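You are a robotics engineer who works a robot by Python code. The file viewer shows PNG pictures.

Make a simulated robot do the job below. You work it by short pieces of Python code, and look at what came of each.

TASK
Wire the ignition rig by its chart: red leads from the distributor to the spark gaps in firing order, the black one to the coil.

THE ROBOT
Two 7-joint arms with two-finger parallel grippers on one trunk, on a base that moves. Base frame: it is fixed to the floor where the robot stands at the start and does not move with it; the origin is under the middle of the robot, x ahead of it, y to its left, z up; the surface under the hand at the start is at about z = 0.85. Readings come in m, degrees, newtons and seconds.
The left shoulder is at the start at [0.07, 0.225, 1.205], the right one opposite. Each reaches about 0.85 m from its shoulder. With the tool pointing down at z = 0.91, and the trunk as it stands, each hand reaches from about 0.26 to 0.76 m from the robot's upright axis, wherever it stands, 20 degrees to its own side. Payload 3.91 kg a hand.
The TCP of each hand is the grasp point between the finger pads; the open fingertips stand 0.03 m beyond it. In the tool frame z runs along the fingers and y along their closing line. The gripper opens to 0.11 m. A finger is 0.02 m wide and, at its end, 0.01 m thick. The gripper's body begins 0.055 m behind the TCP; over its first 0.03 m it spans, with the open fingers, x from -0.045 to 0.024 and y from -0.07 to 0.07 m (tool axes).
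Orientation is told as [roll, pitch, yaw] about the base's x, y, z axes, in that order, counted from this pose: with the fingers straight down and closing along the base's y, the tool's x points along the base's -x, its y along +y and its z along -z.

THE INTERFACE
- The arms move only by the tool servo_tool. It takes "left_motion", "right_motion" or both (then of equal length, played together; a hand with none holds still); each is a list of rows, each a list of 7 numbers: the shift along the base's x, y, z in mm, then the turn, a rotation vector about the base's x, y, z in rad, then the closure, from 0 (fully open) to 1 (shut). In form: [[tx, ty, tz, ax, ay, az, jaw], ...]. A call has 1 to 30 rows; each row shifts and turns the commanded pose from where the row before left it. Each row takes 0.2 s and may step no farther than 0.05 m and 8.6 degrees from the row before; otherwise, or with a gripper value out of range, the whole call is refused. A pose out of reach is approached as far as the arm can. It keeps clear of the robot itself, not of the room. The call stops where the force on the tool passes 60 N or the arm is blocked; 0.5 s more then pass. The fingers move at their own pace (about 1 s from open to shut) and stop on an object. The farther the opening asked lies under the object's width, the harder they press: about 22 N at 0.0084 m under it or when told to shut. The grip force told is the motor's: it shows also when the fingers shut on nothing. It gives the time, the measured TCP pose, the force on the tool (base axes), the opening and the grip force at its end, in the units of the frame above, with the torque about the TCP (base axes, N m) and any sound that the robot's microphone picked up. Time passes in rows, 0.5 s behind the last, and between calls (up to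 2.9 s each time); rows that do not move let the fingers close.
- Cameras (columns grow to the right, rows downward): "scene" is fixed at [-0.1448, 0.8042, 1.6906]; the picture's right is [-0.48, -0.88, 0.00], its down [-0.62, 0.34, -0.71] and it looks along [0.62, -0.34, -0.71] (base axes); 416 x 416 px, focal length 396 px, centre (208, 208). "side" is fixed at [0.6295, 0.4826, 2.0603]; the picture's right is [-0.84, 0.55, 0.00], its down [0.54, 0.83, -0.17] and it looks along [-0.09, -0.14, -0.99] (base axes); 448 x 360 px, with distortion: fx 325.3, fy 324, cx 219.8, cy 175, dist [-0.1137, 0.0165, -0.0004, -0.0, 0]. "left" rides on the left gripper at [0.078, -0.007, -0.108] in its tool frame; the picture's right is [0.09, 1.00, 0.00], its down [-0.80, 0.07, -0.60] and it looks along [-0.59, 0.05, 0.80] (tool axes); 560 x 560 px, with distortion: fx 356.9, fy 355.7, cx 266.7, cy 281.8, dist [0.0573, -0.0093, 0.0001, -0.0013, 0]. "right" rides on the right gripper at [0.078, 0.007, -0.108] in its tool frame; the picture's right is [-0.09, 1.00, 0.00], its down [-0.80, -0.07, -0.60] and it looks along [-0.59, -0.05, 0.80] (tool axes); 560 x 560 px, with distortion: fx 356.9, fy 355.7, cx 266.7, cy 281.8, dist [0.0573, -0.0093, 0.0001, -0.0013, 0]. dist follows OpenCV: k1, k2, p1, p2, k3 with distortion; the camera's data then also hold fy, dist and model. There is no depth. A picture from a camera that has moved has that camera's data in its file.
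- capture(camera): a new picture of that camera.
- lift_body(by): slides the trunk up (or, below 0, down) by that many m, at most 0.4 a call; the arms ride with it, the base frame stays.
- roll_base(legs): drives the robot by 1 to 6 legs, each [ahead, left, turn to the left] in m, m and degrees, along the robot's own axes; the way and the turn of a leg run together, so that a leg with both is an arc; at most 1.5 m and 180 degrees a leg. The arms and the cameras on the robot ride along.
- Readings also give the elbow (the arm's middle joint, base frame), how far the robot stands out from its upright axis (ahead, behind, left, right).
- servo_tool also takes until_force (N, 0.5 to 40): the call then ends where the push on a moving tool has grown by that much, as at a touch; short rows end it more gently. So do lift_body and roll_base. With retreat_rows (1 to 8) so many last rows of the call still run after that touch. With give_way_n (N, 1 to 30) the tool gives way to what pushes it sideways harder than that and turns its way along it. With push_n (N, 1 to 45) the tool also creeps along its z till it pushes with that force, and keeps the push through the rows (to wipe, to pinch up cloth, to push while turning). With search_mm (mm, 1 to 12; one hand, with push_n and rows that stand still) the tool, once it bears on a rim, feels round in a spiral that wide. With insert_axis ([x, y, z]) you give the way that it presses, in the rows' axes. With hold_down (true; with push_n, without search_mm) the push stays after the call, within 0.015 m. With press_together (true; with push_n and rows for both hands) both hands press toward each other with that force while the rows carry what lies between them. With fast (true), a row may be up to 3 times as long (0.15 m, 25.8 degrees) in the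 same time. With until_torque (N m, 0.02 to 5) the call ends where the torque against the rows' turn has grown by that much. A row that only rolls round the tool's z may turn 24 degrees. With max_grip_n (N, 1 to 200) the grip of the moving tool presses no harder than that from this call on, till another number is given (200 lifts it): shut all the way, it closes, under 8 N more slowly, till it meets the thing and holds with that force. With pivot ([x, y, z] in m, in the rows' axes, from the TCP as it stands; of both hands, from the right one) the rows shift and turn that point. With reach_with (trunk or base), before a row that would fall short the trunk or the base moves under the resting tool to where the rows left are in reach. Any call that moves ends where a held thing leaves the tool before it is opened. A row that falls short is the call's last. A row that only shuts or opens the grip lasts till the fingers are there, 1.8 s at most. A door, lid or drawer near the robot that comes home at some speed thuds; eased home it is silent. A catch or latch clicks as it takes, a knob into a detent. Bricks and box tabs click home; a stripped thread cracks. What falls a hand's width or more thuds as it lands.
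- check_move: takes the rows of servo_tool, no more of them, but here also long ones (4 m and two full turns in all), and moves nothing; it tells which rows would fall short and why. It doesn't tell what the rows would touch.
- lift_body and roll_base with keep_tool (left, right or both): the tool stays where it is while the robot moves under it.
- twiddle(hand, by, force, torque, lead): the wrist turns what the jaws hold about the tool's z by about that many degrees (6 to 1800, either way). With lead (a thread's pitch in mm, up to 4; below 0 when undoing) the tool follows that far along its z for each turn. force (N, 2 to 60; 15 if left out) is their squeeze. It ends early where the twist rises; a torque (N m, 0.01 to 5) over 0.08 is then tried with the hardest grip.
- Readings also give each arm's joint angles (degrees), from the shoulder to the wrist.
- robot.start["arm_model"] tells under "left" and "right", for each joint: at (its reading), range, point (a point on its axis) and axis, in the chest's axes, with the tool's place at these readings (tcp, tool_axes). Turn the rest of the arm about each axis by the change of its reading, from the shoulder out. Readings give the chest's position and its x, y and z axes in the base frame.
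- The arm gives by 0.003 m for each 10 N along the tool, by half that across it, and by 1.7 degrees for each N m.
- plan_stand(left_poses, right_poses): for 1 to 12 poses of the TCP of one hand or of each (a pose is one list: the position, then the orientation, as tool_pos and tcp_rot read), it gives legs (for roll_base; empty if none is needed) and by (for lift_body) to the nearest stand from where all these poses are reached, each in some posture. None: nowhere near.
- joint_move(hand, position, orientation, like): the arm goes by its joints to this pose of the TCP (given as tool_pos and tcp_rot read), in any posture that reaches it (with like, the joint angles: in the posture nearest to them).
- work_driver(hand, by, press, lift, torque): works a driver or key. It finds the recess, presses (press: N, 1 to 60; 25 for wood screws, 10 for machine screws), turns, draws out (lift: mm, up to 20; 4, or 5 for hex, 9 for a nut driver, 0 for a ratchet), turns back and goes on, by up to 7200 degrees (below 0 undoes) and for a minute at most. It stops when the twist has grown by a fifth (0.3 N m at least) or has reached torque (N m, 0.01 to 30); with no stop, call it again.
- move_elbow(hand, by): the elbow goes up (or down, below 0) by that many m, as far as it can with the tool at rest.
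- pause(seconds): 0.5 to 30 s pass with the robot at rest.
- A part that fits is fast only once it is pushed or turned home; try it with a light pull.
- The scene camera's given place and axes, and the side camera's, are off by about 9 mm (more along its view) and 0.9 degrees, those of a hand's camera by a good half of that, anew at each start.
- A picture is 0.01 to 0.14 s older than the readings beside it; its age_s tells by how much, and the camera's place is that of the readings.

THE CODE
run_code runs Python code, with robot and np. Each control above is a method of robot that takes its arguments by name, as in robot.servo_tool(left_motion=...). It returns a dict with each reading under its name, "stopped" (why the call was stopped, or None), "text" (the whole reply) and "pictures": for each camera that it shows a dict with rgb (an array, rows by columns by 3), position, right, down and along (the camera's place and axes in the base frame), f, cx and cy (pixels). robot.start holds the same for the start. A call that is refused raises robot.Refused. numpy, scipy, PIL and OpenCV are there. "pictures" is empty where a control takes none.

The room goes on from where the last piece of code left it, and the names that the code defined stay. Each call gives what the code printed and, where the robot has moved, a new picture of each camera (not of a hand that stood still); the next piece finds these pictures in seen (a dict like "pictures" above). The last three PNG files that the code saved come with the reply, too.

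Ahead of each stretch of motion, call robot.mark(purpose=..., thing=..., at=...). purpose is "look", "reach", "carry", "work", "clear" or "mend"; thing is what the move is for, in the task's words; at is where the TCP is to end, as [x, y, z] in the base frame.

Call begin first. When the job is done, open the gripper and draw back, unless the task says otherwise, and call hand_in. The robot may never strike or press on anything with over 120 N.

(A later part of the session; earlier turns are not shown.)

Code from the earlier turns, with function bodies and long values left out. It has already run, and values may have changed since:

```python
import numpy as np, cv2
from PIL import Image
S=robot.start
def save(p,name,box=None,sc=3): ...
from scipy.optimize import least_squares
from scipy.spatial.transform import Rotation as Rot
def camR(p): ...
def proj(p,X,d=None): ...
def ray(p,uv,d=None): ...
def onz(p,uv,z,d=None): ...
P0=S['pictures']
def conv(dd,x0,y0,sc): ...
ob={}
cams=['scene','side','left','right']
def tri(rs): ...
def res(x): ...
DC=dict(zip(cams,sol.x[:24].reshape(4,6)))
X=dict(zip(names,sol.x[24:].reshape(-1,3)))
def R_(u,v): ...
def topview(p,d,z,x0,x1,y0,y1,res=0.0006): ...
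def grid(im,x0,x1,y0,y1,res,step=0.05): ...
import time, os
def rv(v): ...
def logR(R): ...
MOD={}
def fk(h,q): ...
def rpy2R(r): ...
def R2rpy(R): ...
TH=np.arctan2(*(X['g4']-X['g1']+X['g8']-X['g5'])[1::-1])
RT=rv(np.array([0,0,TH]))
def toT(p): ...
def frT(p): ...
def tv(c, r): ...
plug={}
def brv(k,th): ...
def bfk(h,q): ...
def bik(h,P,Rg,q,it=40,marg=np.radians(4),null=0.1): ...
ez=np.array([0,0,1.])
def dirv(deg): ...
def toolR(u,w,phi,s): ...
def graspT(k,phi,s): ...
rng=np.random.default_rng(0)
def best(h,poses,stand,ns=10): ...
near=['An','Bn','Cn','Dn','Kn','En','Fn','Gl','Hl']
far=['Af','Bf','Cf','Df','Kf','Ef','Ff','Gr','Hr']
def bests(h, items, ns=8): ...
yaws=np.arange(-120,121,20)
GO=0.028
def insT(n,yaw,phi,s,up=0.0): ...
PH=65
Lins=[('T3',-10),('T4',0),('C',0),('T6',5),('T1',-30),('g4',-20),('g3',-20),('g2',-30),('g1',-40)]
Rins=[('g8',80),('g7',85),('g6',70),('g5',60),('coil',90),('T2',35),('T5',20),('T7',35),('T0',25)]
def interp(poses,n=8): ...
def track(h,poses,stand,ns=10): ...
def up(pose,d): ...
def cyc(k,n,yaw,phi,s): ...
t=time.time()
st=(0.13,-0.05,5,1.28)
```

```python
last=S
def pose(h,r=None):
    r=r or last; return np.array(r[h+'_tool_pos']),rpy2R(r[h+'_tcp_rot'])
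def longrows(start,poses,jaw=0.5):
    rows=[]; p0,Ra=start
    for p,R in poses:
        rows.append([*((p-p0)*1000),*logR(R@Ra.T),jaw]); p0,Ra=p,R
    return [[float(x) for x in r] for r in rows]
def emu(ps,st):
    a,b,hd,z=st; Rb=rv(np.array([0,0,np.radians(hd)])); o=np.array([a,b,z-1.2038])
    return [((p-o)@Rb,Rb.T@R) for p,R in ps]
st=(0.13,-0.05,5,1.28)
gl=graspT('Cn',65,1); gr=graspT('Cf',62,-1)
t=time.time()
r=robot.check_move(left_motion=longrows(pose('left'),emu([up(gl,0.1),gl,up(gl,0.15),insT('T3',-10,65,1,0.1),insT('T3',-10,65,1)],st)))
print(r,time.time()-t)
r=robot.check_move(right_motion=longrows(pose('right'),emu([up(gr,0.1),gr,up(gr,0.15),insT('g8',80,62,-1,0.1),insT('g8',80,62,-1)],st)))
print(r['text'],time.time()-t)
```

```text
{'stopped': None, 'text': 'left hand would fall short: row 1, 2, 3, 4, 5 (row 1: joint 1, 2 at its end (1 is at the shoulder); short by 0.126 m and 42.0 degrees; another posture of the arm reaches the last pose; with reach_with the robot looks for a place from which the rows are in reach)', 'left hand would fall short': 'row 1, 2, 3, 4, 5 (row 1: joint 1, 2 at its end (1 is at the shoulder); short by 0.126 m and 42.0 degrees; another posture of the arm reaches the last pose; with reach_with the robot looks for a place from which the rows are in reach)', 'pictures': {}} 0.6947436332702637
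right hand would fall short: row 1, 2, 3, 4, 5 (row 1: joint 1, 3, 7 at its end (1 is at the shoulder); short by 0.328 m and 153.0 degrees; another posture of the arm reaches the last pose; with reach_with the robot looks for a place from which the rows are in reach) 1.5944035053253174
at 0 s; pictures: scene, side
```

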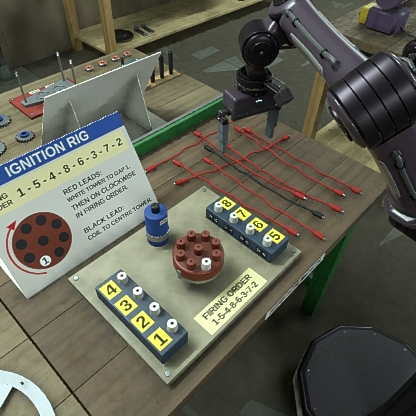

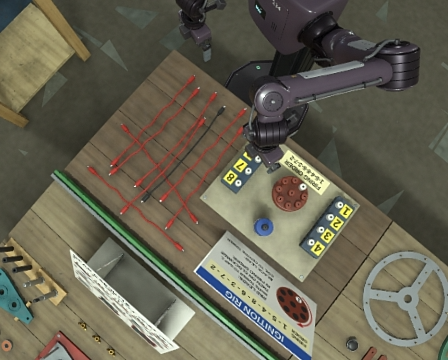

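```python
t=time.time()
print(Lins,Rins)
for st in [(0.13,-0.05,5,1.40),(0.13,0.0,5,1.40),(0.13,0.05,5,1.40),(0.13,0.1,10,1.40),(0.13,0.15,10,1.40),(0.13,0.2,10,1.40),(0.08,0.1,15,1.38),(0.05,0.15,15,1.33),(0.05,0.25,5,1.33),(0.05,0.25,5,1.40),(0.13,0.05,25,1.38),(0.13,0.0,30,1.38),(0.08,0.35,0,1.38)]:
    print(st,'  L',np.round(bests('left',[(insT(n,y,65,1),st) for n,y in Lins],16)[0]),' R',np.round(bests('right',[(insT(n,y,62,-1),st) for n,y in Rins],16)[0]))
print(time.time()-t)
```

```text
[('T3', -10), ('T4', 0), ('C', 0), ('T6', 5), ('T1', -30), ('g4', -20), ('g3', -20), ('g2', -30), ('g1', -40)] [('g8', 80), ('g7', 85), ('g6', 70), ('g5', 60), ('coil', 90), ('T2', 35), ('T5', 20), ('T7', 35), ('T0', 25)]
(0.13, -0.05, 5, 1.4)   L [45. 37. 35. 26. 42. 50. 54. 47. 38.]  R [  31.   32.   36.   33.  -77. -144.  -96.  -94. -154.]
(0.13, 0.0, 5, 1.4)   L [39. 33. 31. 26. 44. 60. 51. 48. 43.]  R [  40.   43.   45.   42.  -23.  -85.  -44.  -21. -104.]
(0.13, 0.05, 5, 1.4)   L [34. 30. 27. 24. 41. 61. 50. 46. 40.]  R [ 49.  51.  44.  39.  11. -21.   4.   9. -52.]
(0.13, 0.1, 10, 1.4)   L [31. 30. 26. 22. 35. 61. 56. 55. 52.]  R [55. 49. 37. 32. 32. 14. 15. 21.  5.]
(0.13, 0.15, 10, 1.4)   L [30. 28. 26. 12. 30. 55. 49. 50. 50.]  R [52. 47. 34. 28. 42. 23. 20. 29. 15.]
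(0.13, 0.2, 10, 1.4)   L [29. 21. 19. 11. 27. 50. 44. 43. 44.]  R [51. 45. 32. 25. 42. 32. 26. 35. 21.]
(0.08, 0.1, 15, 1.38)   L [36. 34. 29. 27. 38. 59. 58. 55. 50.]  R [56. 50. 36. 29. 37. 21. 25. 25. 14.]
(0.05, 0.15, 15, 1.33)   L [30. 30. 24. 21. 30. 57. 48. 46. 46.]  R [52. 44. 29. 18. 39. 34. 32. 31. 27.]
(0.05, 0.25, 5, 1.33)   L [25. 21. 12. 20. 19. 41. 33. 31. 30.]  R [57. 48. 32. 20. 44. 41. 31. 28. 27.]
(0.05, 0.25, 5, 1.4)   L [37. 26. 21. 18. 31. 54. 46. 44. 43.]  R [60. 50. 42. 33. 38. 40. 34. 39. 30.]
(0.13, 0.05, 25, 1.38)   L [38. 34. 29. 26. 43. 56. 56. 52. 46.]  R [44. 41. 30. 29. 49. 19. 23. 20. 12.]
(0.13, 0.0, 30, 1.38)   L [46. 39. 35. 30. 49. 49. 53. 51. 44.]  R [46. 42. 33. 34. 46. 16. 21. 19.  9.]
(0.08, 0.35, 0, 1.38)   L [21. 24. 17. 11. 23. 39. 32. 29. 28.]  R [41. 55. 39. 30. 50. 35. 31. 24. 30.]
4.836374282836914
at 0 s; pictures: none, as the robot has not moved
```

```python
def cyc(k,n,yaw,phi,s,via=None): 
    g=graspT(k,phi,s); e=insT(n,yaw,phi,s,0.06); L=[up(g,0.08),g,up(g,0.08)]
    if via is not None:
        w=logR(e[1]@g[1].T); L.append((np.array(via[:3]),rv(w*via[3])@g[1]))
    return interp(L+[e,insT(n,yaw,phi,s)],4)
t=time.time()
for st in [(0.14,-0.05,5,1.34),(0.14,-0.05,5,1.38),(0.14,-0.05,10,1.38),(0.14,-0.05,5,1.42),(0.12,-0.07,8,1.38)]:
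    print(st,[round(track(h,cyc(*a),st)[0]) for h,a in [('left',('Cn','T3',-10,65,1,(0.45,0.15,1.03,0.35))),('right',('Cf','g8',80,62,-1)),('left',('Bn','T4',0,65,1,(0.45,0.15,1.03,0.35))),('right',('Bf','g6',70,62,-1))]])
st=(0.14,-0.05,5,1.38)
for h,a in [('left',('Cn','T3',-10,65,1,(0.45,0.15,1.03,0.35))),('right',('Cf','g8',80,62,-1))]:
    w,Q,PT=track(h,cyc(*a),st); print(h,w); print(np.c_[np.round(Q),PT[:,3],PT[:,5]][::2])
print(time.time()-t)
```

```text
(0.14, -0.05, 5, 1.34) [-7, 10, -20, 4]
(0.14, -0.05, 5, 1.38) [7, 14, 5, 16]
(0.14, -0.05, 10, 1.38) [10, 12, -4, 15]
(0.14, -0.05, 5, 1.42) [12, 17, 5, 21]
(0.12, -0.07, 8, 1.38) [13, 8, -87, 17]
left 6.778493879852369
[[  80.        4.     -114.       98.      -64.       12.        6.        0.4796    0.2081    1.3208    0.4639   -0.0585    1.1351]
 [  74.        3.     -115.       92.      -64.        8.        2.        0.4725    0.2019    1.2911    0.4639   -0.0585    1.0951]
 [  67.        2.     -115.       84.      -64.        5.       -4.        0.4601    0.1963    1.2575    0.4639   -0.0585    1.0551]
 [  71.        4.     -112.       91.      -67.        6.       -0.        0.468     0.2066    1.279     0.4639   -0.0585    1.0951]
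 [  78.        5.     -112.       98.      -66.       10.        5.        0.4775    0.2111    1.3127    0.4639   -0.0585    1.1351]
 [  89.       26.     -116.      120.      -65.       -4.        1.        0.4531    0.3169    1.368     0.4472    0.0498    1.1838]
 [  93.       55.     -115.      133.      -66.      -19.      -19.        0.3533    0.4286    1.3823    0.4283    0.1603    1.2185]
 [  72.       99.     -110.      136.      -21.      -28.      -86.        0.1292    0.4737    1.3839    0.3732    0.2958    1.1938]
 [  51.      101.     -110.      113.       30.        5.     -106.        0.1242    0.472     1.4012    0.3472    0.4369    1.1303]
 [  37.       96.     -101.      108.       37.        4.     -105.        0.1515    0.4771    1.3862    0.3472    0.4369    1.1003]
 [  27.       90.      -94.      103.       40.        4.     -105.        0.1675    0.4781    1.3636    0.3472    0.4369    1.0703]]
right 13.631243586214454
[[ 68.      12.     -87.      54.     -54.     -36.     -49.       0.5051  -0.2862   1.2704   0.7066  -0.058    1.13  ]
 [ 63.       9.     -85.      48.     -47.     -37.     -57.       0.4949  -0.2752   1.2464   0.7066  -0.058    1.09  ]
 [ 58.       6.     -84.      40.     -39.     -36.     -65.       0.4833  -0.257    1.2258   0.7066  -0.058    1.05  ]
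 [ 59.      10.     -78.      49.     -45.     -42.     -64.       0.4872  -0.2793   1.2321   0.7066  -0.058    1.09  ]
 [ 60.      12.     -72.      55.     -52.     -47.     -62.       0.4897  -0.2921   1.2381   0.7066  -0.058    1.13  ]
 [ 46.       2.     -40.      58.     -70.     -42.     -18.       0.4513  -0.2477   1.1826   0.6705  -0.0174   1.1596]
 [ 18.      -2.     -38.      79.     -43.     -26.      12.       0.3334  -0.2347   1.1017   0.5509   0.0322   1.1056]
 [ 22.       1.     -45.      75.     -38.     -19.      14.       0.3496  -0.2499   1.107    0.5509   0.0322   1.0756]
 [ 24.       2.     -51.      70.     -33.     -13.      15.       0.3599  -0.2543   1.1116   0.5509   0.0322   1.0456]]
10.334607124328613
at 0 s; pictures: none, as the robot has not moved
```

```python
VIEWS=[dict(cam='left',p=P0['left'],tag='start'),dict(cam='right',p=P0['right'],tag='start')]
def show(r,keys=None):
    print('stopped:',r['stopped'])
    print(r['text'] if keys is None else {k:r.get(k) for k in keys})
def leg_to(st,r=None):
    r=r or last; x,y,hd=r['robot x, y, heading']; g=frT([st[0],st[1],0]); hd1=st[2]+np.degrees(TH); th=np.radians(hd1-hd)
    d=rv(ez*np.radians(-hd))@np.array([g[0]-x,g[1]-y,0]); d=rv(ez*(-th/2))@d/np.sinc(th/2/np.pi)
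    return [float(d[0]),float(d[1]),float(hd1-hd)]
def standT(r=None):
    r=r or last; x,y,hd=r['robot x, y, heading']; p=toT([x,y,0]); return (p[0],p[1],hd-np.degrees(TH),r['chest position'][2])
lg=leg_to((0.135,-0.04,6)); print(lg)
robot.mark(purpose='reach',thing='first red lead',at=[0.39,0.52,1.2])
last=robot.roll_base(legs=[lg]); show(last); print(standT())
```

```text
[0.14142009864615268, -0.025717834906219338, 23.62204995131102]
stopped: None
clock: 2.2
left_tool_pos: [0.3877, 0.5095, 1.1984]
left_tcp_rot: [0.0, 0.2, 23.3]
left_wrist_force: [0.5, -0.1, 0.0]
left_torque: [0.01, -0.01, 0.0]
left_finger_gap: 0.11
left_grip_force: 0.0
left_joint angles: [-9.0, 142.3, 19.5, 98.7, -83.9, 51.3, 115.5]
left_elbow: [0.0971, 0.4221, 1.4392]
right_tool_pos: [0.5023, 0.1057, 1.1252]
right_tcp_rot: [-0.2, 0.1, 23.2]
right_wrist_force: [0.0, -0.2, -0.8]
right_torque: [0.03, 0.02, 0.0]
right_finger_gap: 0.11
right_grip_force: 0.0
right_joint angles: [153.3, 19.2, -120.7, 118.0, -55.1, 49.0, -172.1]
right_elbow: [0.4549, -0.1975, 1.4568]
trunk travel left (down, up): [-0.7, 0.24]
robot x, y, heading: [0.1396, 0.0033, 23.3]
stands out: [0.478, 0.265, 0.483, 0.376]
chest position: [0.1442, 0.0065, 1.2042]
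chest axes: [[0.9183, 0.396, -0.0037], [-0.396, 0.9183, -0.0012], [0.0029, 0.0026, 1.0]]
(np.float64(0.1340481938770245), np.float64(-0.039116898117152105), np.float64(5.677950048688981), 1.2042)
at 2 s; pictures: scene, right, left, side
```

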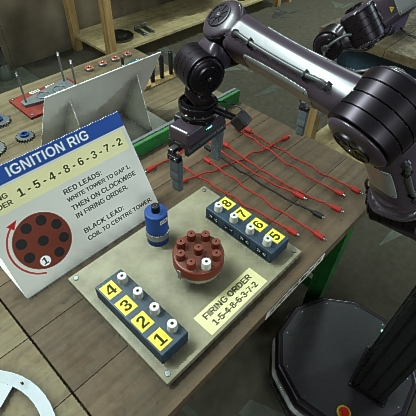

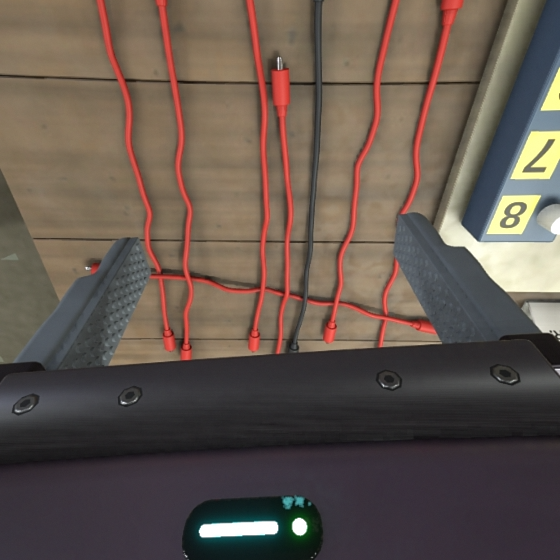

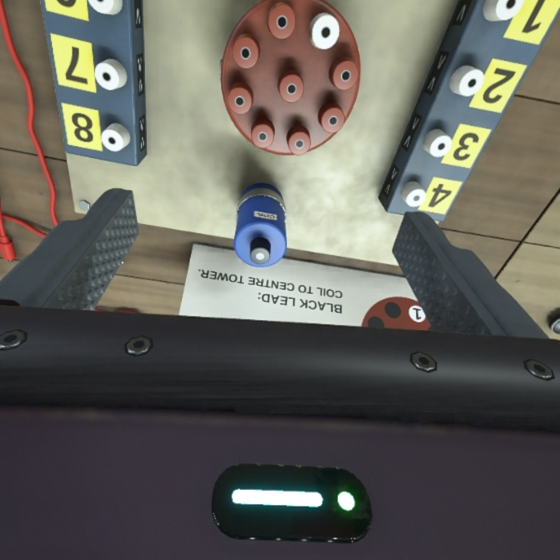

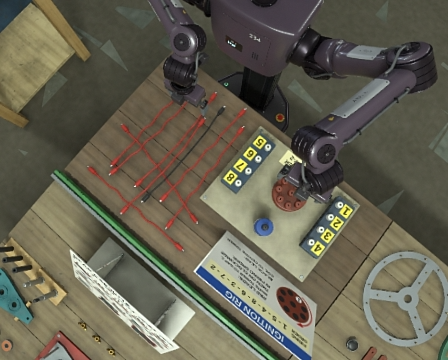

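```python
def keep(tag,pics=None,cams_=('left','right')):
    pics=pics or seen
    for c in cams_:
        if c in pics: VIEWS.append(dict(cam=c,p=pics[c],tag=tag,pose=pose(c)))
for v in VIEWS: v['pose']=pose(v['cam'],S)
keep('drive1')
robot.mark(purpose='reach',thing='first red lead',at=[0.39,0.51,1.38])
last=robot.lift_body(by=0.185); show(last)
```

```text
stopped: None
clock: 5.0
left_tool_pos: [0.3887, 0.5104, 1.3836]
left_tcp_rot: [0.0, 0.2, 23.3]
left_wrist_force: [0.1, -0.2, 0.2]
left_torque: [0.02, -0.01, -0.01]
left_finger_gap: 0.11
left_grip_force: 0.1
left_joint angles: [-9.0, 142.3, 19.5, 98.8, -83.8, 51.3, 115.6]
left_elbow: [0.0985, 0.4233, 1.6254]
right_tool_pos: [0.5011, 0.1056, 1.3095]
right_tcp_rot: [-0.2, 0.1, 23.2]
right_wrist_force: [-0.2, -0.1, 0.5]
right_torque: [0.01, 0.0, 0.0]
right_finger_gap: 0.11
right_grip_force: 0.0
right_joint angles: [153.3, 19.2, -120.6, 118.1, -55.1, 49.0, -172.0]
right_elbow: [0.4521, -0.1967, 1.6452]
trunk travel left (down, up): [-0.885, 0.055]
robot x, y, heading: [0.1396, 0.0032, 23.3]
stands out: [0.478, 0.265, 0.483, 0.376]
chest position: [0.1438, 0.007, 1.3889]
chest axes: [[0.9182, 0.396, -0.0034], [-0.396, 0.9182, -0.0012], [0.0027, 0.0025, 1.0]]
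at 5 s; pictures: scene, right, left, side
```

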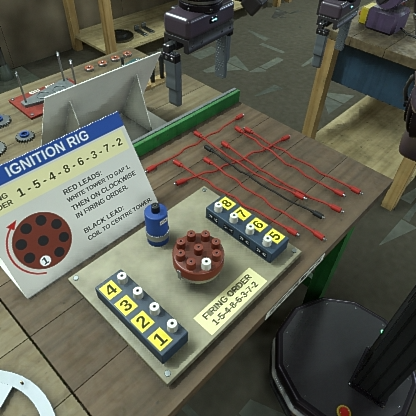

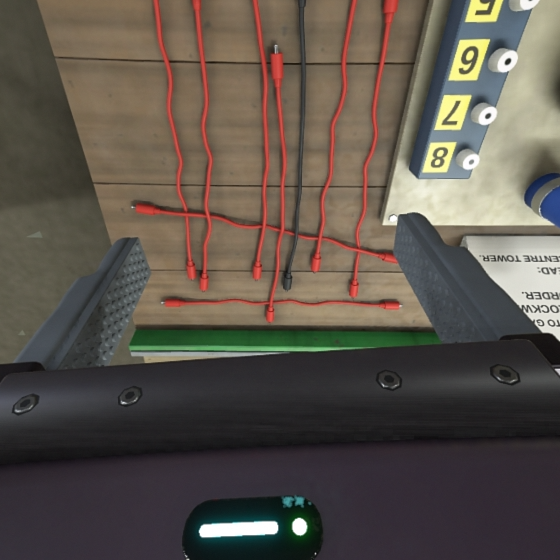

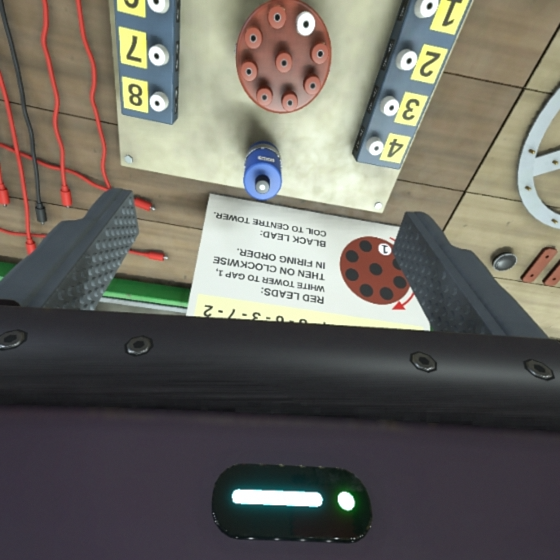

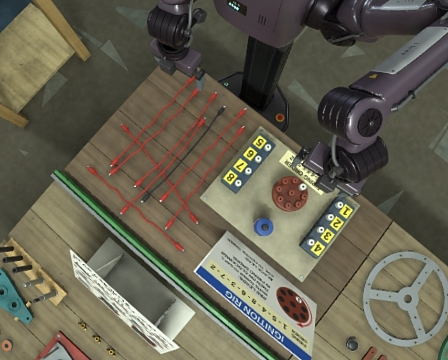

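```python
keep('lift1'); FIX1={c:seen[c] for c in ('scene','side')}
SOCK=['g%d'%i for i in range(1,9)]+['T%d'%i for i in range(8)]+['C','coil']
def hole(p,Xw,d,search=6,rad=0.003,bright=False):
    uv=proj(p,Xw,d)[0]; c,v=ray(p,uv,d); dist=np.linalg.norm(Xw-c)
    if (Xw-c)@np.array(p['along'])<0.03 or not(6<uv[0]<554 and 4<uv[1]<556): return None
    # rectify the socket's plane around the guess, 0.2 mm a pixel
    n=int((search*0.001+0.007)/0.0002); g=np.arange(-n,n+1)*0.0002
    G=np.stack(np.meshgrid(g,g,indexing='ij'),-1).reshape(-1,2)
    m=proj(p,Xw+np.c_[G,np.zeros(len(G))],d).reshape(2*n+1,2*n+1,2).astype(np.float32)-0.5
    im=cv2.remap(p['rgb'],m[...,0],m[...,1],cv2.INTER_CUBIC,borderMode=cv2.BORDER_REPLICATE)
    gr=im.astype(np.float32).mean(2)
    k=np.arange(-30,31)*0.0002; rr=np.hypot(*np.meshgrid(k,k)); a=(rr<rad*0.9).astype(np.float32); b=((rr>rad*1.1)&(rr<rad*1.7)).astype(np.float32)
    sc=cv2.filter2D(gr,-1,b/b.sum()-a/a.sum())*(-1 if bright else 1)
    sc=cv2.GaussianBlur(sc,(0,0),2); sc[np.hypot(*np.meshgrid(g,g))>search*0.001]=-1e3
    i,j=np.unravel_index(sc.argmax(),sc.shape); Xn=Xw+np.array([g[i],g[j],0])
    im=im.copy(); cv2.drawMarker(im,(int(j),int(i)),(0,255,0),cv2.MARKER_CROSS,8,1)
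    return proj(p,Xn,d)[0],float(sc.max()),im,Xn
tiles=[]
for v in VIEWS:
    v['ob']={}; row=[]
    for n in SOCK:
        o=hole(v['p'],X[n],DC[v['cam']],bright=(n=='coil'))
        if o is None or o[1]<15: row.append(np.zeros((80,80,3),np.uint8)); continue
        v['ob'][n]=o[0]; row.append(cv2.resize(o[2],(80,80),interpolation=cv2.INTER_AREA))
    tiles.append(np.hstack(row)); print(v['cam'],v['tag'],list(v['ob']))
Image.fromarray(np.vstack(tiles)).save('a.png')
a=Image.fromarray(seen['left']['rgb']); b=Image.fromarray(seen['right']['rgb'])
W=Image.new('RGB',(1280,1280))
for i,(im,bx) in enumerate([(a,(80,175,160,255)),(a,(375,195,455,275)),(b,(90,222,170,302)),(b,(375,195,455,275))]):
    W.paste(im.crop(bx).resize((640,640),Image.BICUBIC),((i%2)*640,(i//2)*640))
W.save('b.png')
```

```text
left start ['g6', 'g7', 'g8', 'T2', 'T3', 'T4', 'T5', 'T6', 'C', 'coil']
right start []
left drive1 ['g1', 'g2', 'g3', 'g4', 'g7', 'g8', 'T0', 'T1', 'T2', 'T3', 'T4', 'T5', 'T6', 'T7', 'C', 'coil']
right drive1 []
left lift1 ['g1', 'g2', 'g3', 'g4', 'g7', 'g8', 'T0', 'T1', 'T2', 'T3', 'T4', 'T5', 'T6', 'T7', 'C', 'coil']
right lift1 ['g6', 'g7', 'g8']
at 5 s; pictures: a.png, b.png
```

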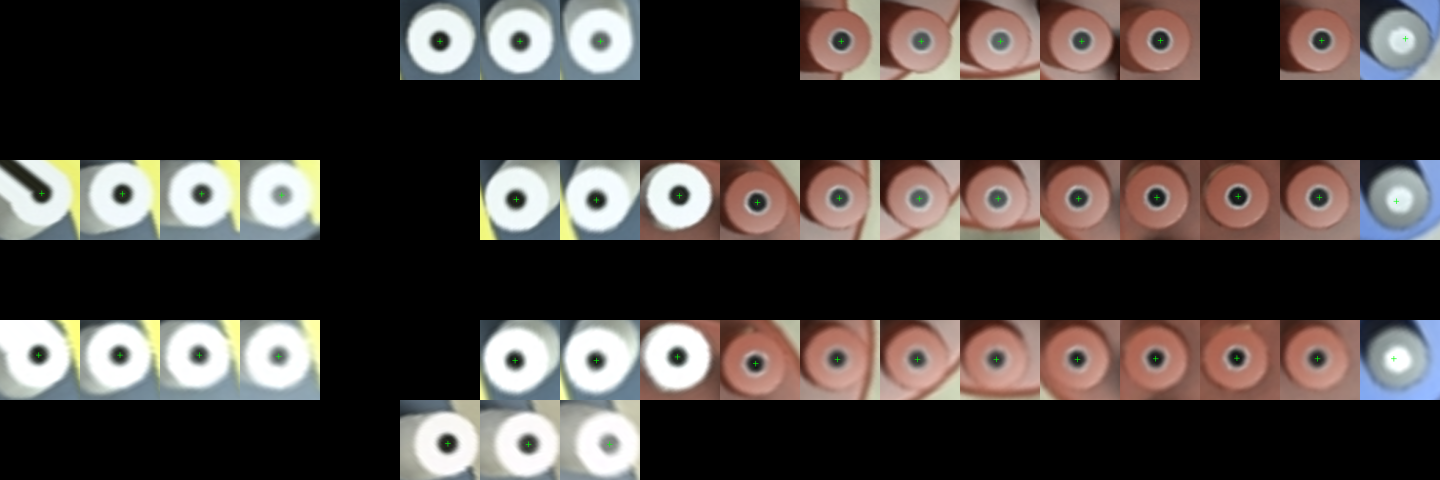

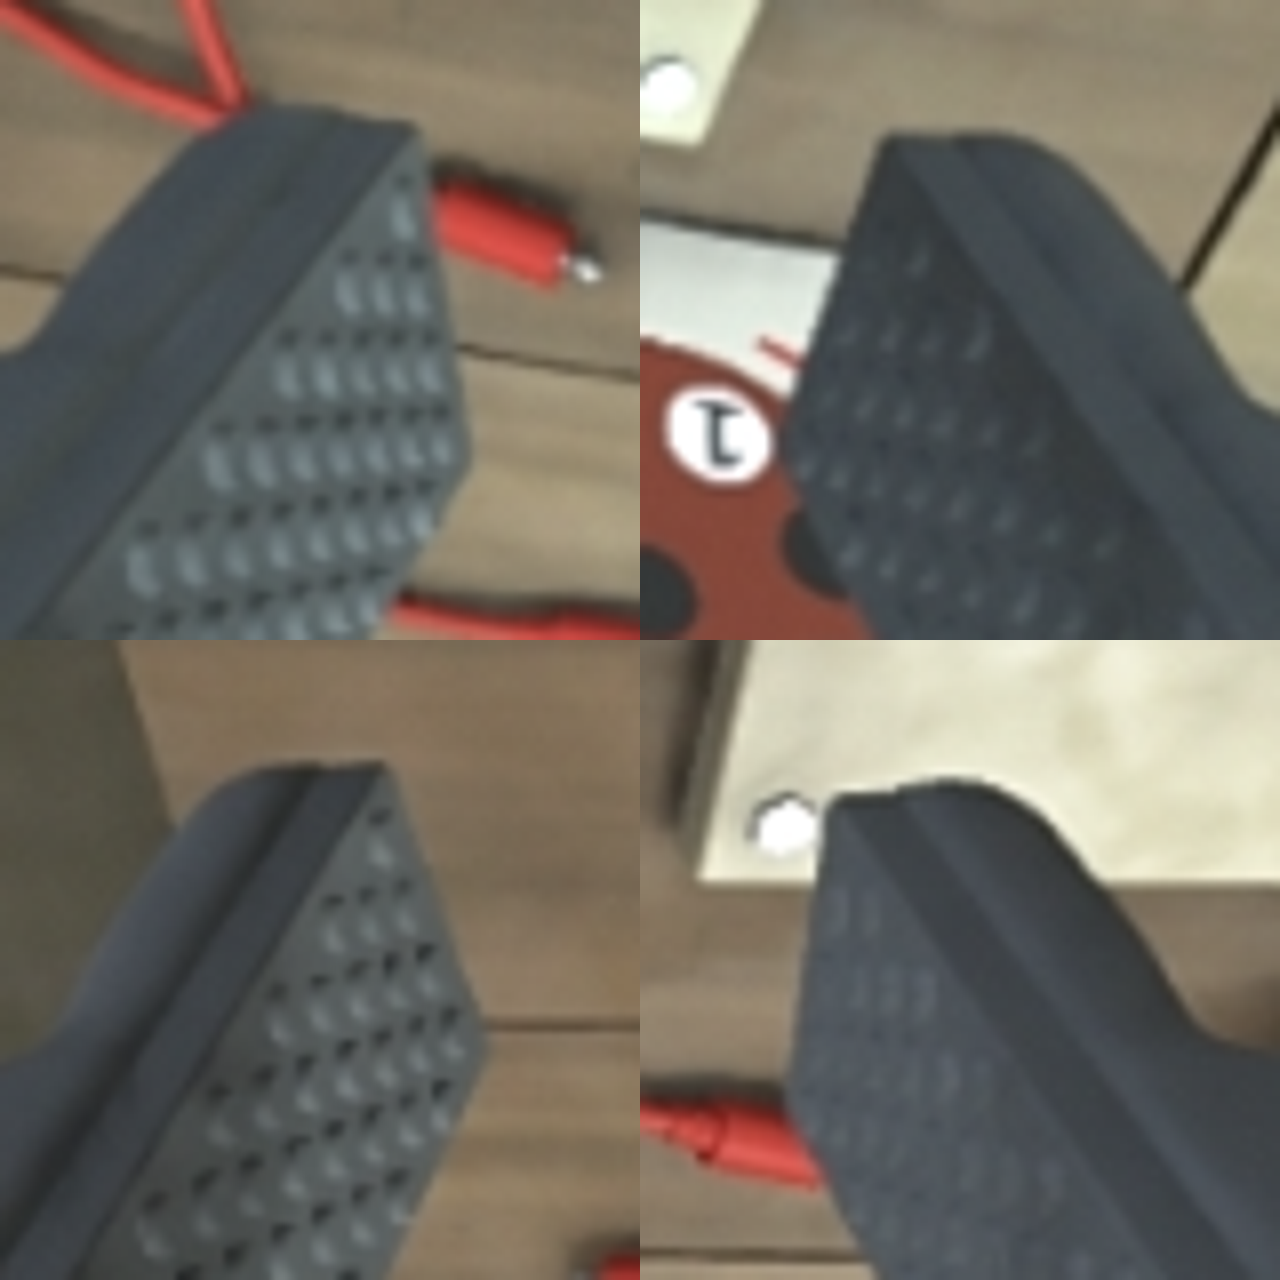

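```python
for v in VIEWS:
    v['ob'].pop('coil',None)
    if v['tag']=='drive1': v['ob'].pop('g1',None)
def coilc(p,d):
    o=hole(p,X['coil'],d,bright=True); g=o[2].astype(float).mean(2); n=g.shape[0]//2
    m=(g>0.5*(g[n-8:n+8,n-8:n+8].mean()+np.median(g[n-32:n-26,n-5:n+5]))).astype(np.uint8)
    k,lab=cv2.connectedComponents(m); ii,jj=np.nonzero(lab==lab[n+3,n-3]); print(len(ii))
    return proj(p,X['coil']+np.array([ii.mean()-n,jj.mean()-n,0])*0.0002,d)[0]
for v in VIEWS:
    if v['cam']=='left': v['ob']['coil']=coilc(v['p'],DC['left'])
FT={'left':[(132.0,190.25),(139.1,233.0),(405.75,211.6),(393.25,252.9)],'right':[(138.5,237.25),(151.4,272.4),(399.0,214.6),(393.5,251.6)]}
CT={}
for h in FT:
    ps=[];Rs=[]
    for v in VIEWS:
        if v['cam']==h:
            p,R=v['pose']; ps.append((v['p']['position']-p)@R); Rs.append(R.T@camR(v['p']))
    Rm=Rot.from_matrix(np.array(Rs)).mean().as_matrix(); CT[h]=dict(P0[h]); CT[h].update(position=np.mean(ps,0),right=Rm[:,0],down=Rm[:,1],along=Rm[:,2]); print(h,np.array(ps),Rm.T)
def rigX(g):
    cx,cy,th,r,ph,zt,zg,zc,bw,a0,da,ca,cb,b0=g; Rr=rv(ez*th); o=np.array([cx,cy,0]); Y={'C':o+ez*zt,'coil':o+Rr@np.array([ca,cb,zc])}
    for i in range(8):
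        an=ph-i*np.pi/4; Y['T%d'%i]=o+Rr@np.array([r*np.cos(an),r*np.sin(an),zt])
        Y['g%d'%(i+1)]=o+Rr@np.array([a0+da*(i%4),b0+(bw if i<4 else -bw),zg])
    return Y
G0=np.array([0.36,0.5186,TH,0.045,np.radians(157.5),0.9636,0.9286,0.9934,0.163,-0.084,0.056,0.151,0,0])
extra=['b1','b4','b8','An','Bn','Cn','Dn','Kn','En','Gl','Gr','Hl']
for v in VIEWS:
    if v['tag']=='start':
        for n in ob[v['cam']]:
            if n in extra: v['ob'][n]=np.array(ob[v['cam']][n])
CONS=[]
def BA(verbose=True):
    global DC,X,G0,FG
    VV=[v for v in VIEWS if v.get('ob')]
    def unpack(x):
        D=dict(zip(cams,x[:24].reshape(4,6))); g=x[24:38]; fg=x[38:41]; E=x[41:41+3*len(extra)].reshape(-1,3); N=x[41+3*len(extra):].reshape(-1,6)
        Y=rigX(g); Y.update(zip(extra,E)); return D,g,fg,Y,N
    def res(x,rep=False):
        D,g,fg,Y,N=unpack(x); r=[]
        for i,c in enumerate(cams):
            s=(1 if i<2 else .55); r+=[D[c][:3]/(0.006*s),D[c][3:]/(0.009*s)]
        for c in ('scene','side'):
            ns=[n for n in ob[c] if n in Y]; e=proj(P0[c],np.array([Y[n] for n in ns]),D[c])-np.array([ob[c][n] for n in ns])
            r.append((e/np.array([0.4 if n in SOCK else 0.9 for n in ns])[:,None]).ravel())
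        for h in FT:
            F=np.array([[fg[0],-fg[1],fg[2]],[-fg[0],-fg[1],fg[2]],[fg[0],fg[1],fg[2]],[-fg[0],fg[1],fg[2]]])
            e=proj(CT[h],F,D[h])-np.array(FT[h]); r.append(e.ravel()/0.6)
            if rep: print(h,'fingers',e.ravel())
        r.append((fg-[0.01,0.055,0.03])/[0.001,0.0004,0.001])
        for v,nz in zip(VV,N):
            ns=list(v['ob']); d=D[v['cam']]+nz
            e=proj(v['p'],np.array([Y[n] for n in ns]),d)-np.array([v['ob'][n] for n in ns])
            r+=[(e/np.array([0.3 if n in SOCK else 1.5 for n in ns])[:,None]).ravel(),nz[:3]/0.0006,nz[3:]/0.0012]
            if rep: print(v['cam'],v['tag'],len(ns),'rms',np.sqrt((e**2).mean()).round(2),nz)
        for grp in (extra[:3],extra[3:]):
            z=np.array([Y[n][2] for n in grp]); r.append((z-z.mean())/0.0004)
        for n,pp,sg in CONS: r.append((Y[n]-pp)/sg)
        return np.concatenate(r)
    x0=np.r_[np.concatenate([DC[c] for c in cams]),G0,[0.01,0.055,0.03],np.concatenate([X[n] for n in extra]),np.zeros(6*len(VV))]
    sol=least_squares(res,x0,loss='soft_l1',f_scale=2.0,x_scale=0.001)
    DC,G0,FG,Y,N=unpack(sol.x); X=dict(X); X.update(Y)
    for v,nz in zip(VV,N): v['nz']=nz
    if verbose:
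        res(sol.x,True); sd=np.sqrt(np.diag(np.linalg.inv(sol.jac.T@sol.jac)))
        print('cost',sol.cost,DC,'\nG',G0,'\nsd',sd[24:38],'\nfg',FG,'plug z',X['Cn'][2],'board',X['b1'][2])
BA()
```

```text
1377
1403
1496
left [[ 0.079  -0.0076 -0.1076]
 [ 0.0793 -0.0064 -0.1082]
 [ 0.0806 -0.0071 -0.1076]] [[ 0.0889  0.996   0.0023]
 [-0.8006  0.0728 -0.5948]
 [-0.5926  0.0511  0.8039]]
right [[ 0.0796  0.0065 -0.1094]
 [ 0.0782  0.0065 -0.1081]
 [ 0.0765  0.0067 -0.1098]] [[-0.0873  0.9962 -0.0008]
 [-0.8015 -0.0707 -0.5938]
 [-0.5916 -0.0512  0.8046]]
left fingers [ 0.2321  0.1769 -0.2593 -0.1696  0.6725  0.9296 -0.8354 -1.1591]
right fingers [ 0.1471 -0.8854 -0.0436 -0.0531 -0.0267 -0.1373  0.0279  1.7934]
left start 13 rms 0.28 [ 0.0003 -0.0001 -0.0008  0.0003  0.0008 -0.0001]
right start 5 rms 0.26 [ 0.0001  0.0002  0.     -0.0003  0.0001  0.0001]
left drive1 15 rms 0.08 [-0.0002  0.0002  0.0004 -0.0004 -0.0004 -0.0001]
left lift1 16 rms 0.06 [-0.      0.0001  0.0002 -0.0004 -0.0003  0.0004]
right lift1 3 rms 0.06 [-0.0003 -0.0004 -0.      0.0007 -0.0005 -0.0007]
cost 36.293112122000835 {'scene': array([ 0.0053,  0.0031, -0.0004, -0.0096,  0.0213, -0.0201]), 'side': array([-0.002 ,  0.0007,  0.0015, -0.0081,  0.0001, -0.0021]), 'left': array([-0.0009,  0.006 ,  0.0072, -0.0079, -0.0022,  0.0037]), 'right': array([ 0.0002, -0.0024,  0.0003,  0.0048, -0.0055,  0.0043])} 
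G [ 0.3629  0.5187  0.3049  0.0452  2.7492  0.9622  0.9276  0.9915  0.1635 -0.0844  0.0561  0.1509  0.0001  0.    ] 
sd [0.0009 0.0007 0.0022 0.0002 0.0013 0.002  0.002  0.002  0.0005 0.0003 0.0002 0.0006 0.0003 0.0002] 
fg [0.0095 0.0553 0.0296] plug z 0.8558660469364943 board 0.8676616433615612
at 5 s; pictures: none, as the robot has not moved
```

```python
from scipy.optimize import minimize
DIM=dict(r=0.0072,L=0.030,pin=0.010,rp=0.0027,neck=0.009,rn0=0.005,rn1=0.004,rc=0.0033)
ANG=np.linspace(0,2*np.pi,24,endpoint=False)
def circ(c,u,r):
    e1=np.cross(u,[0.3,0.5,0.81]); e1/=np.linalg.norm(e1); e2=np.cross(u,e1); return c+r*(np.outer(np.cos(ANG),e1)+np.outer(np.sin(ANG),e2))
def parts(c,u,D=None):
    D=D or DIM; h=D['L']/2
    return dict(boot=np.r_[circ(c+u*h,u,D['r']),circ(c-u*h,u,D['r'])],neck=np.r_[circ(c-u*h,u,D['rn0']),circ(c-u*(h+D['neck']),u,D['rn1'])],
      cable=np.r_[circ(c-u*(h+D['neck']),u,D['rc']),circ(c-u*(h+0.035),u,D['rc'])],pin=np.r_[circ(c+u*h,u,D['rp']),circ(c+u*(h+D['pin']-0.001),u,D['rp']),circ(c+u*(h+D['pin']),u,D['rp']*0.5)])
def redness(rgb,black=False):
    f=rgb.astype(np.float32)
    if black: return np.clip((0.06-(f[...,0]-f[...,2])/(f.sum(2)+20))/0.05,0,1)*np.clip((130-f.mean(2))/30,0,1)
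    return np.clip(((f[...,0]-f[...,1])/(f[...,0]+f[...,1]+10)-0.12)/0.30,0,1)
def rend(p,d,c,u,box,D=None,ss=4):
    x0,y0,x1,y1=box; im=np.zeros(((y1-y0)*ss,(x1-x0)*ss),np.uint8); pr=parts(c,u,D)
    front=(np.array(p['position'])-c)@u>(D or DIM)['L']/2
    for k in ['cable','neck','boot']+(['pin'] if front else []):
        uv=(proj(p,pr[k],d)-[x0,y0])*ss-0.5
        cv2.fillConvexPoly(im,cv2.convexHull(np.round(uv*16).astype(np.int32)),0 if k=='pin' else 255,cv2.LINE_8,4)
    return cv2.GaussianBlur(cv2.resize(im.astype(np.float32)/255,(x1-x0,y1-y0),interpolation=cv2.INTER_AREA),(0,0),0.7)
def plugroi(p,d,c,u,mg=0.005):
    D=dict(DIM); D.update(r=DIM['r']+mg,L=DIM['L']+4*mg); uv=proj(p,parts(c,u,D)['boot'],d)
    box=(max(0,int(uv[:,0].min())),max(0,int(uv[:,1].min())),min(560,int(uv[:,0].max())+1),min(560,int(uv[:,1].max())+1))
    w=np.zeros((box[3]-box[1],box[2]-box[0]),np.uint8); cv2.fillConvexPoly(w,cv2.convexHull((uv-box[:2]).astype(np.int32)),1); return box,w
def overlay(p,d,c,u,sc=6,pad=12,marks=()):
    pr=parts(c,u); uv=proj(p,np.r_[pr['boot'],pr['pin'],pr['neck']],d)
    if len(marks): uv=np.r_[uv,proj(p,np.vstack(marks),d)]
    m=(uv.min(0)+uv.max(0))/2; hs=int((uv.max(0)-uv.min(0)).max()/2+pad)
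    x0,y0=int(m[0]-hs),int(m[1]-hs); s=480/(2*hs)
    im=np.array(Image.fromarray(p['rgb']).crop((x0,y0,x0+2*hs,y0+2*hs)).resize((480,480),Image.BICUBIC))
    for k in ('boot','pin'):
        cv2.polylines(im,[cv2.convexHull(np.round(((proj(p,pr[k],d)-[x0,y0])*s-0.5)*16).astype(np.int32))],True,(0,255,0),1,cv2.LINE_AA,4)
    for mk in marks: cv2.polylines(im,[np.round(((proj(p,mk,d)-[x0,y0])*s-0.5)*16).astype(np.int32)],True,(0,255,255),1,cv2.LINE_AA,4)
    return im
def fitplug(p,d,c,u,black=False,dims=False,rounds=2):
    c=c.copy(); yaw=np.arctan2(u[1],u[0]); M=redness(p['rgb'],black); D=dict(DIM)
    for it in range(rounds):
        u=dirv(np.degrees(yaw)); box,w=plugroi(p,d,c,u,0.007 if it==0 else 0.004); Mm=M[box[1]:box[3],box[0]:box[2]]
        def f(x):
            DD=dict(D)
            if dims: DD.update(r=D['r']+x[3]*1e-3*0.3,L=D['L']+x[4]*1e-3)
            return float((((rend(p,d,c+np.array([x[0],x[1],0])*1e-3,dirv(np.degrees(yaw)+x[2]*2),box,DD)-Mm)**2)*w).sum()/w.sum())
        n=5 if dims else 3; s=2.5 if it==0 else 0.8
        o=minimize(f,np.zeros(n),method='Nelder-Mead',options=dict(initial_simplex=np.r_[np.zeros((1,n)),np.eye(n)*s],xatol=0.03,fatol=1e-6,maxfev=400))
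        c=c+np.array([o.x[0],o.x[1],0])*1e-3; yaw+=np.radians(o.x[2]*2)
        if dims: D.update(r=D['r']+o.x[3]*3e-4,L=D['L']+o.x[4]*1e-3)
    return c,dirv(np.degrees(yaw)),o.fun,D
def V(cam,tag): return [v for v in VIEWS if v['cam']==cam and v['tag']==tag][-1]
ZP=0.8565
tl=[]
for k,cam,tag in [('An','right','start'),('Bn','right','start'),('Cn','right','start'),('Dn','right','drive1'),('Dn','right','lift1'),('Dn','left','start'),('Gl','left','start'),('Cf','right','drive1'),('Cf','right','lift1')]:
    p=V(cam,tag)['p']; c,u=plug[k]; c=np.r_[c[:2]+[0.002,0],ZP]
    c,u,f,D=fitplug(p,DC[cam],c,u,dims=True,rounds=3); print(k,cam,tag,c,toT(c),round(np.degrees(np.arctan2(*toT(u)[1::-1])),1),round(f,4),round(D['r'],5),round(D['L'],4))
    tl.append(overlay(p,DC[cam],c,u))
Image.fromarray(np.vstack([np.hstack(tl[i:i+3]) for i in (0,3,6)])).save('a.png')
```

```text
An right start [ 0.4097 -0.0667  0.8565] [ 0.3703 -0.1876  0.8565] 179.4 0.0031 0.00807 0.0281
Bn right start [ 0.424  -0.0114  0.8565] [ 0.4006 -0.1392  0.8565] 178.9 0.0036 0.0082 0.0268
Cn right start [0.3765 0.0425 0.8565] [ 0.3717 -0.0735  0.8565] -174.2 0.0039 0.00805 0.028
Dn right drive1 [0.4712 0.1076 0.8565] [ 0.4817 -0.0401  0.8565] -175.4 0.0058 0.00829 0.0284
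Dn right lift1 [0.4727 0.1087 0.8565] [ 0.4835 -0.0395  0.8565] -175.9 0.0084 0.0085 0.0286
Dn left start [0.4723 0.1091 0.8565] [ 0.4832 -0.039   0.8565] -174.7 0.0401 0.00828 0.0285
Gl left start [0.6918 0.4034 0.8565] [0.7814 0.1751 0.8565] 75.3 0.0033 0.00793 0.028
Cf right drive1 [0.7945 0.1789 0.8565] [ 0.8114 -0.0701  0.8565] -3.9 0.0044 0.00793 0.0288
Cf right lift1 [0.7973 0.1796 0.8565] [ 0.8143 -0.0702  0.8565] -3.9 0.0048 0.00816 0.0281
at 5 s; pictures: a.png
```

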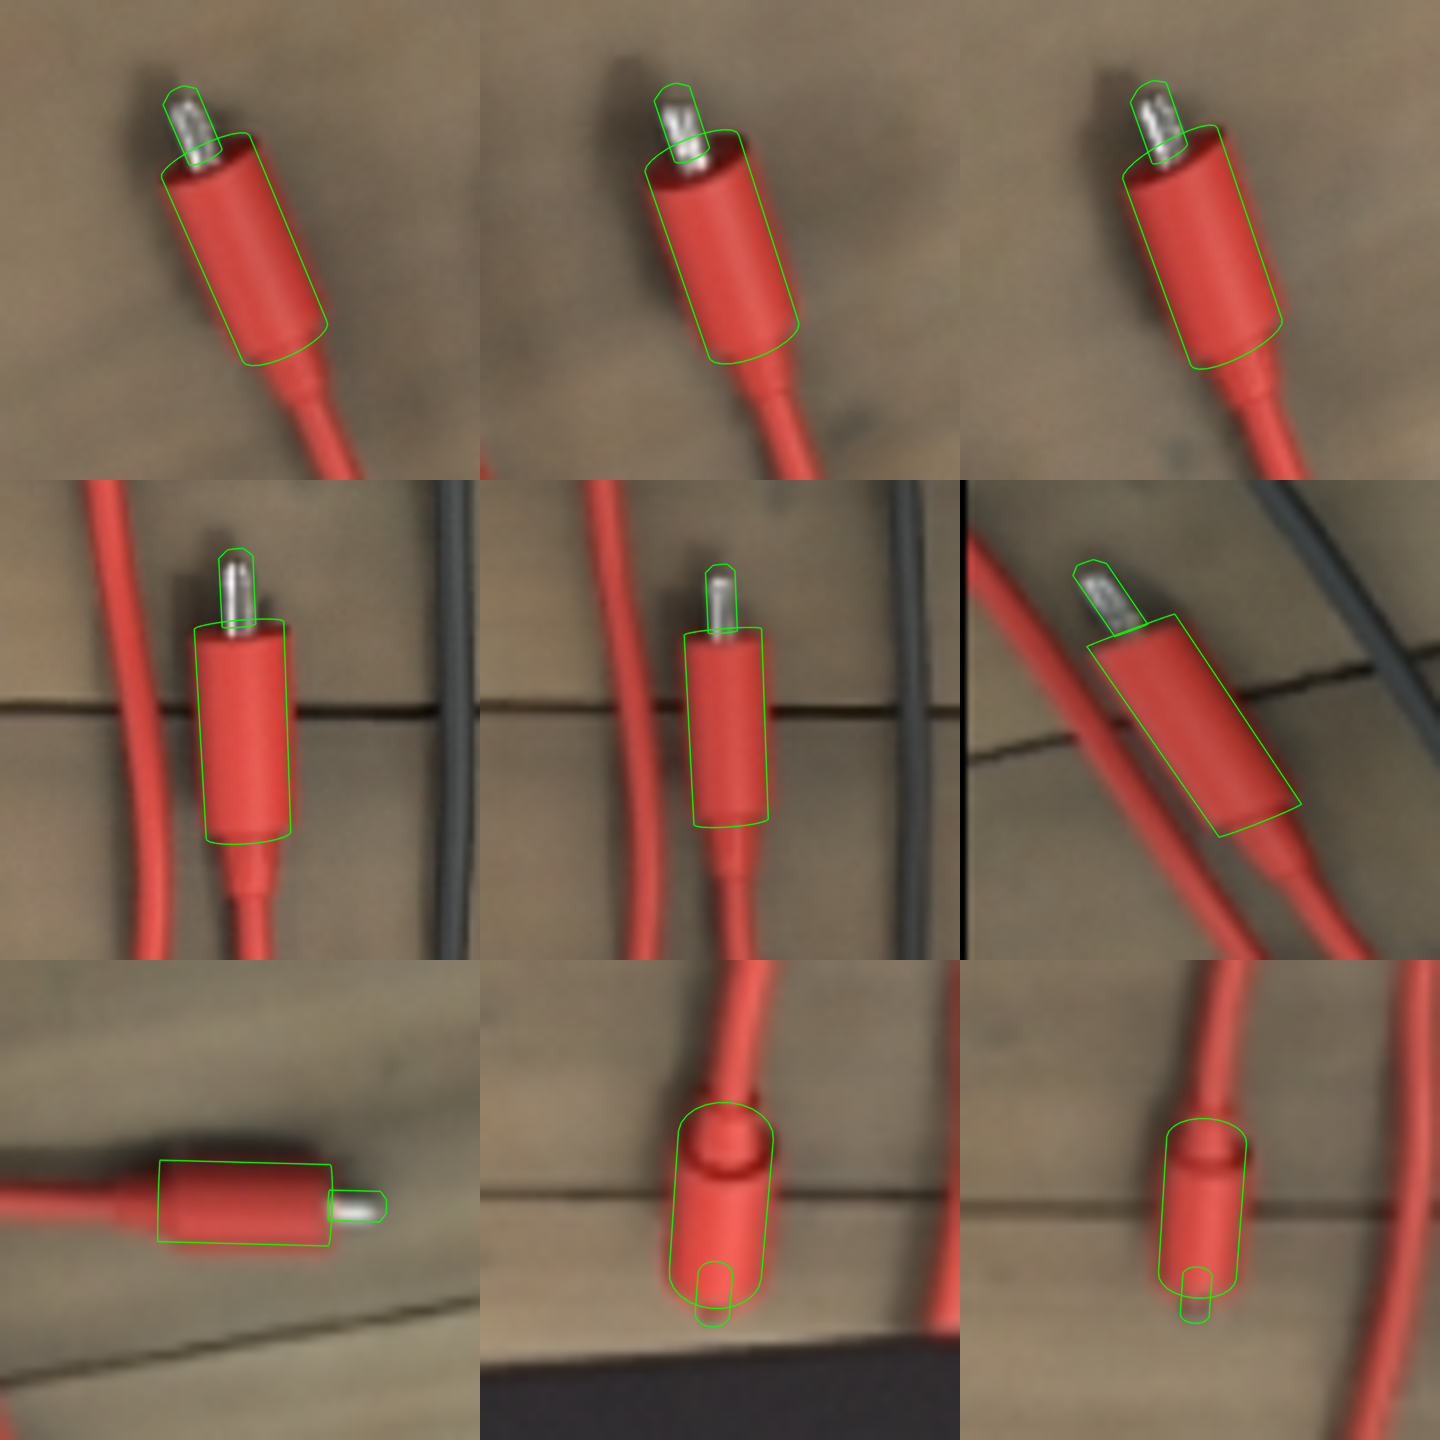

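```python
DIM.update(r=0.0078,L=0.028,pin=0.0095,rp=0.0025)
ZT=0.8495; ZP=ZT+0.0077
def setplug(k,c,yawT): plug[k]=(np.r_[c[:2],ZP],frT(dirv(yawT)))
setplug('Cn',[0.3765,0.0425],-174.2); setplug('Cf',[0.7955,0.179],-3.9); setplug('An',[0.4097,-0.0667],179.4); setplug('Bn',[0.424,-0.0114],178.9); setplug('Dn',[0.472,0.108],-175.4)
def B(ps): return (frT(ps[0]),RT@ps[1])
def go_of(phi,clr=0.001):
    ph=np.radians(phi); return (0.03*np.sin(ph)+0.01*np.cos(ph)+clr-0.0077)/np.sin(ph)
def grasp(k,phi,s,clr=0.001,ax=0.0):
    c,u=plug[k]; R=toolR(u,-ez,phi,s); return c+u*ax-go_of(phi,clr)*R[:,2],R
def chest(r=None):
    r=r or last; return np.array(r['chest position'])+np.array(r['chest axes']).T@np.array([0.005,0.0017,-0.0015]),np.array(r['chest axes']).T
def ikB(h,ps,like):
    o,Rc=chest(); q,err,pts=bik(h,((ps[0]-o)@Rc)[None],(Rc.T@ps[1])[None],np.radians([like]),it=40,null=0.05); return np.degrees(q[0]),err[0]
preL=up(grasp('Cn',65,1),0.07); preR=up(grasp('Cf',62,-1),0.07)
for h,ps,like in (('right',preR,[68,12,-87,54,-54,-36,-49]),('left',preL,[80,4,-114,98,-64,12,6])):
    q,e=ikB(h,ps,like); print(h,q,e,ps[0],R2rpy(ps[1]))
    q0=np.array(last[h+'_joint angles']); Q=np.radians(q0+np.outer(np.linspace(0,1,9),q-q0)); p,R,pts,_=bfk(h,Q); o,Rc=chest()
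    print(np.c_[toT(p@Rc.T+o),toT(pts[:,5]@Rc.T+o),toT(pts[:,3]@Rc.T+o)])
```

```text
right [ 65.189   15.8096 -85.6315  56.2813 -50.2638 -36.7738 -54.6398] 4.981429589960766e-16 [0.7829 0.1759 0.9517] [   0.      28.    -166.278]
[[ 0.511  -0.0491  1.3099  0.5108 -0.0488  1.4999  0.3788 -0.3215  1.6411]
 [ 0.5566  0.0019  1.299   0.5442 -0.0281  1.4862  0.4236 -0.3142  1.6114]
 [ 0.6044  0.0443  1.2859  0.5792 -0.0126  1.4654  0.4622 -0.3076  1.5736]
 [ 0.6553  0.0733  1.2667  0.6151 -0.0031  1.4359  0.4931 -0.3019  1.5291]
 [ 0.7077  0.0848  1.2362  0.65   -0.0004  1.3959  0.5152 -0.2971  1.4795]
 [ 0.7567  0.0761  1.1898  0.681  -0.0049  1.3441  0.5277 -0.2935  1.4264]
 [ 0.7945  0.0465  1.125   0.7044 -0.0168  1.2799  0.5302 -0.2909  1.3718]
 [ 0.8116 -0.0031  1.0435  0.7157 -0.0364  1.2042  0.5225 -0.2894  1.3175]
 [ 0.7993 -0.0693  0.9517  0.7103 -0.0632  1.1195  0.5047 -0.2891  1.2655]]
left [  77.1647   -1.0506 -114.4754   92.5557  -64.7913   11.0697    3.5315] 2.6140906434811494e-16 [0.3871 0.0471 0.9519] [   0.     -25.    -156.578]
[[ 0.5251  0.3699  1.3829  0.5249  0.37    1.5729  0.226   0.3774  1.623 ]
 [ 0.4918  0.4478  1.3208  0.4757  0.4877  1.5059  0.1777  0.4417  1.5582]
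 [ 0.4761  0.4539  1.2194  0.4538  0.5353  1.3897  0.1603  0.4822  1.4702]
 [ 0.4851  0.3859  1.1186  0.4715  0.5042  1.2667  0.1805  0.4948  1.3779]
 [ 0.5007  0.2634  1.0497  0.5131  0.4052  1.1756  0.2343  0.4785  1.3011]
 [ 0.4965  0.1225  1.0182  0.5471  0.2658  1.1323  0.3086  0.4353  1.2546]
 [ 0.4611  0.0032  1.0052  0.548   0.1214  1.1259  0.3855  0.3698  1.2446]
 [ 0.4108 -0.0647  0.9859  0.5128  0.0047  1.1304  0.4467  0.2887  1.2677]
 [ 0.3831 -0.0723  0.9519  0.463  -0.0643  1.1241  0.4787  0.1996  1.3129]]
at 5 s; pictures: none, as the robot has not moved
```

```python
preL=up(grasp('Cn',65,1),0.09)
def L_(a): return [float(x) for x in a]
robot.mark(purpose='reach',thing='far plug of the first red lead',at=L_(preR[0]))
last=robot.joint_move(hand='right',position=L_(preR[0]),orientation=L_(R2rpy(preR[1])),like=[65,16,-86,56,-50,-37,-55]); show(last,['clock','right_tool_pos','right_tcp_rot','right_joint angles','right_wrist_force'])
if last['stopped'] is None:
    robot.mark(purpose='reach',thing='near plug of the first red lead',at=L_(preL[0]))
    last=robot.joint_move(hand='left',position=L_(preL[0]),orientation=L_(R2rpy(preL[1])),like=[81,3,-114,98,-64,12,6]); show(last)
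print(preL[0],R2rpy(preL[1]),preR[0],R2rpy(preR[1]))
```

```text
stopped: None
{'clock': 9.1, 'right_tool_pos': [0.7826, 0.1767, 0.9515], 'right_tcp_rot': [0.2, 28.1, -166.3], 'right_joint angles': [65.4, 15.2, -85.8, 55.6, -50.1, -36.9, -54.6], 'right_wrist_force': [-0.1, 0.3, -0.2]}
stopped: None
clock: 15.0
left_tool_pos: [0.3874, 0.0471, 0.9718]
left_tcp_rot: [0.0, -25.0, -156.5]
left_wrist_force: [-0.6, 0.3, 0.4]
left_torque: [0.0, 0.04, 0.0]
left_finger_gap: 0.11
left_grip_force: 0.1
left_joint angles: [79.4, 0.5, -112.8, 95.9, -66.0, 11.7, 5.2]
left_elbow: [0.3927, 0.338, 1.3265]
right_tool_pos: [0.7844, 0.1753, 0.9514]
right_tcp_rot: [0.1, 28.1, -166.3]
right_wrist_force: [0.0, 0.3, 0.5]
right_torque: [0.01, -0.01, -0.02]
right_finger_gap: 0.11
right_grip_force: 0.1
right_joint angles: [65.4, 15.3, -85.8, 55.8, -50.1, -37.0, -54.5]
right_elbow: [0.5652, -0.126, 1.267]
trunk travel left (down, up): [-0.885, 0.055]
robot x, y, heading: [0.1396, 0.0032, 23.3]
stands out: [0.691, 0.265, 0.287, 0.357]
chest position: [0.1464, 0.0038, 1.3881]
chest axes: [[0.9182, 0.396, -0.0046], [-0.396, 0.9182, 0.0007], [0.0045, 0.0012, 1.0]]
[0.3871 0.0471 0.9719] [   0.     -25.    -156.578] [0.7829 0.1759 0.9517] [   0.      28.    -166.278]
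at 15 s; pictures: scene, right, left, side
```

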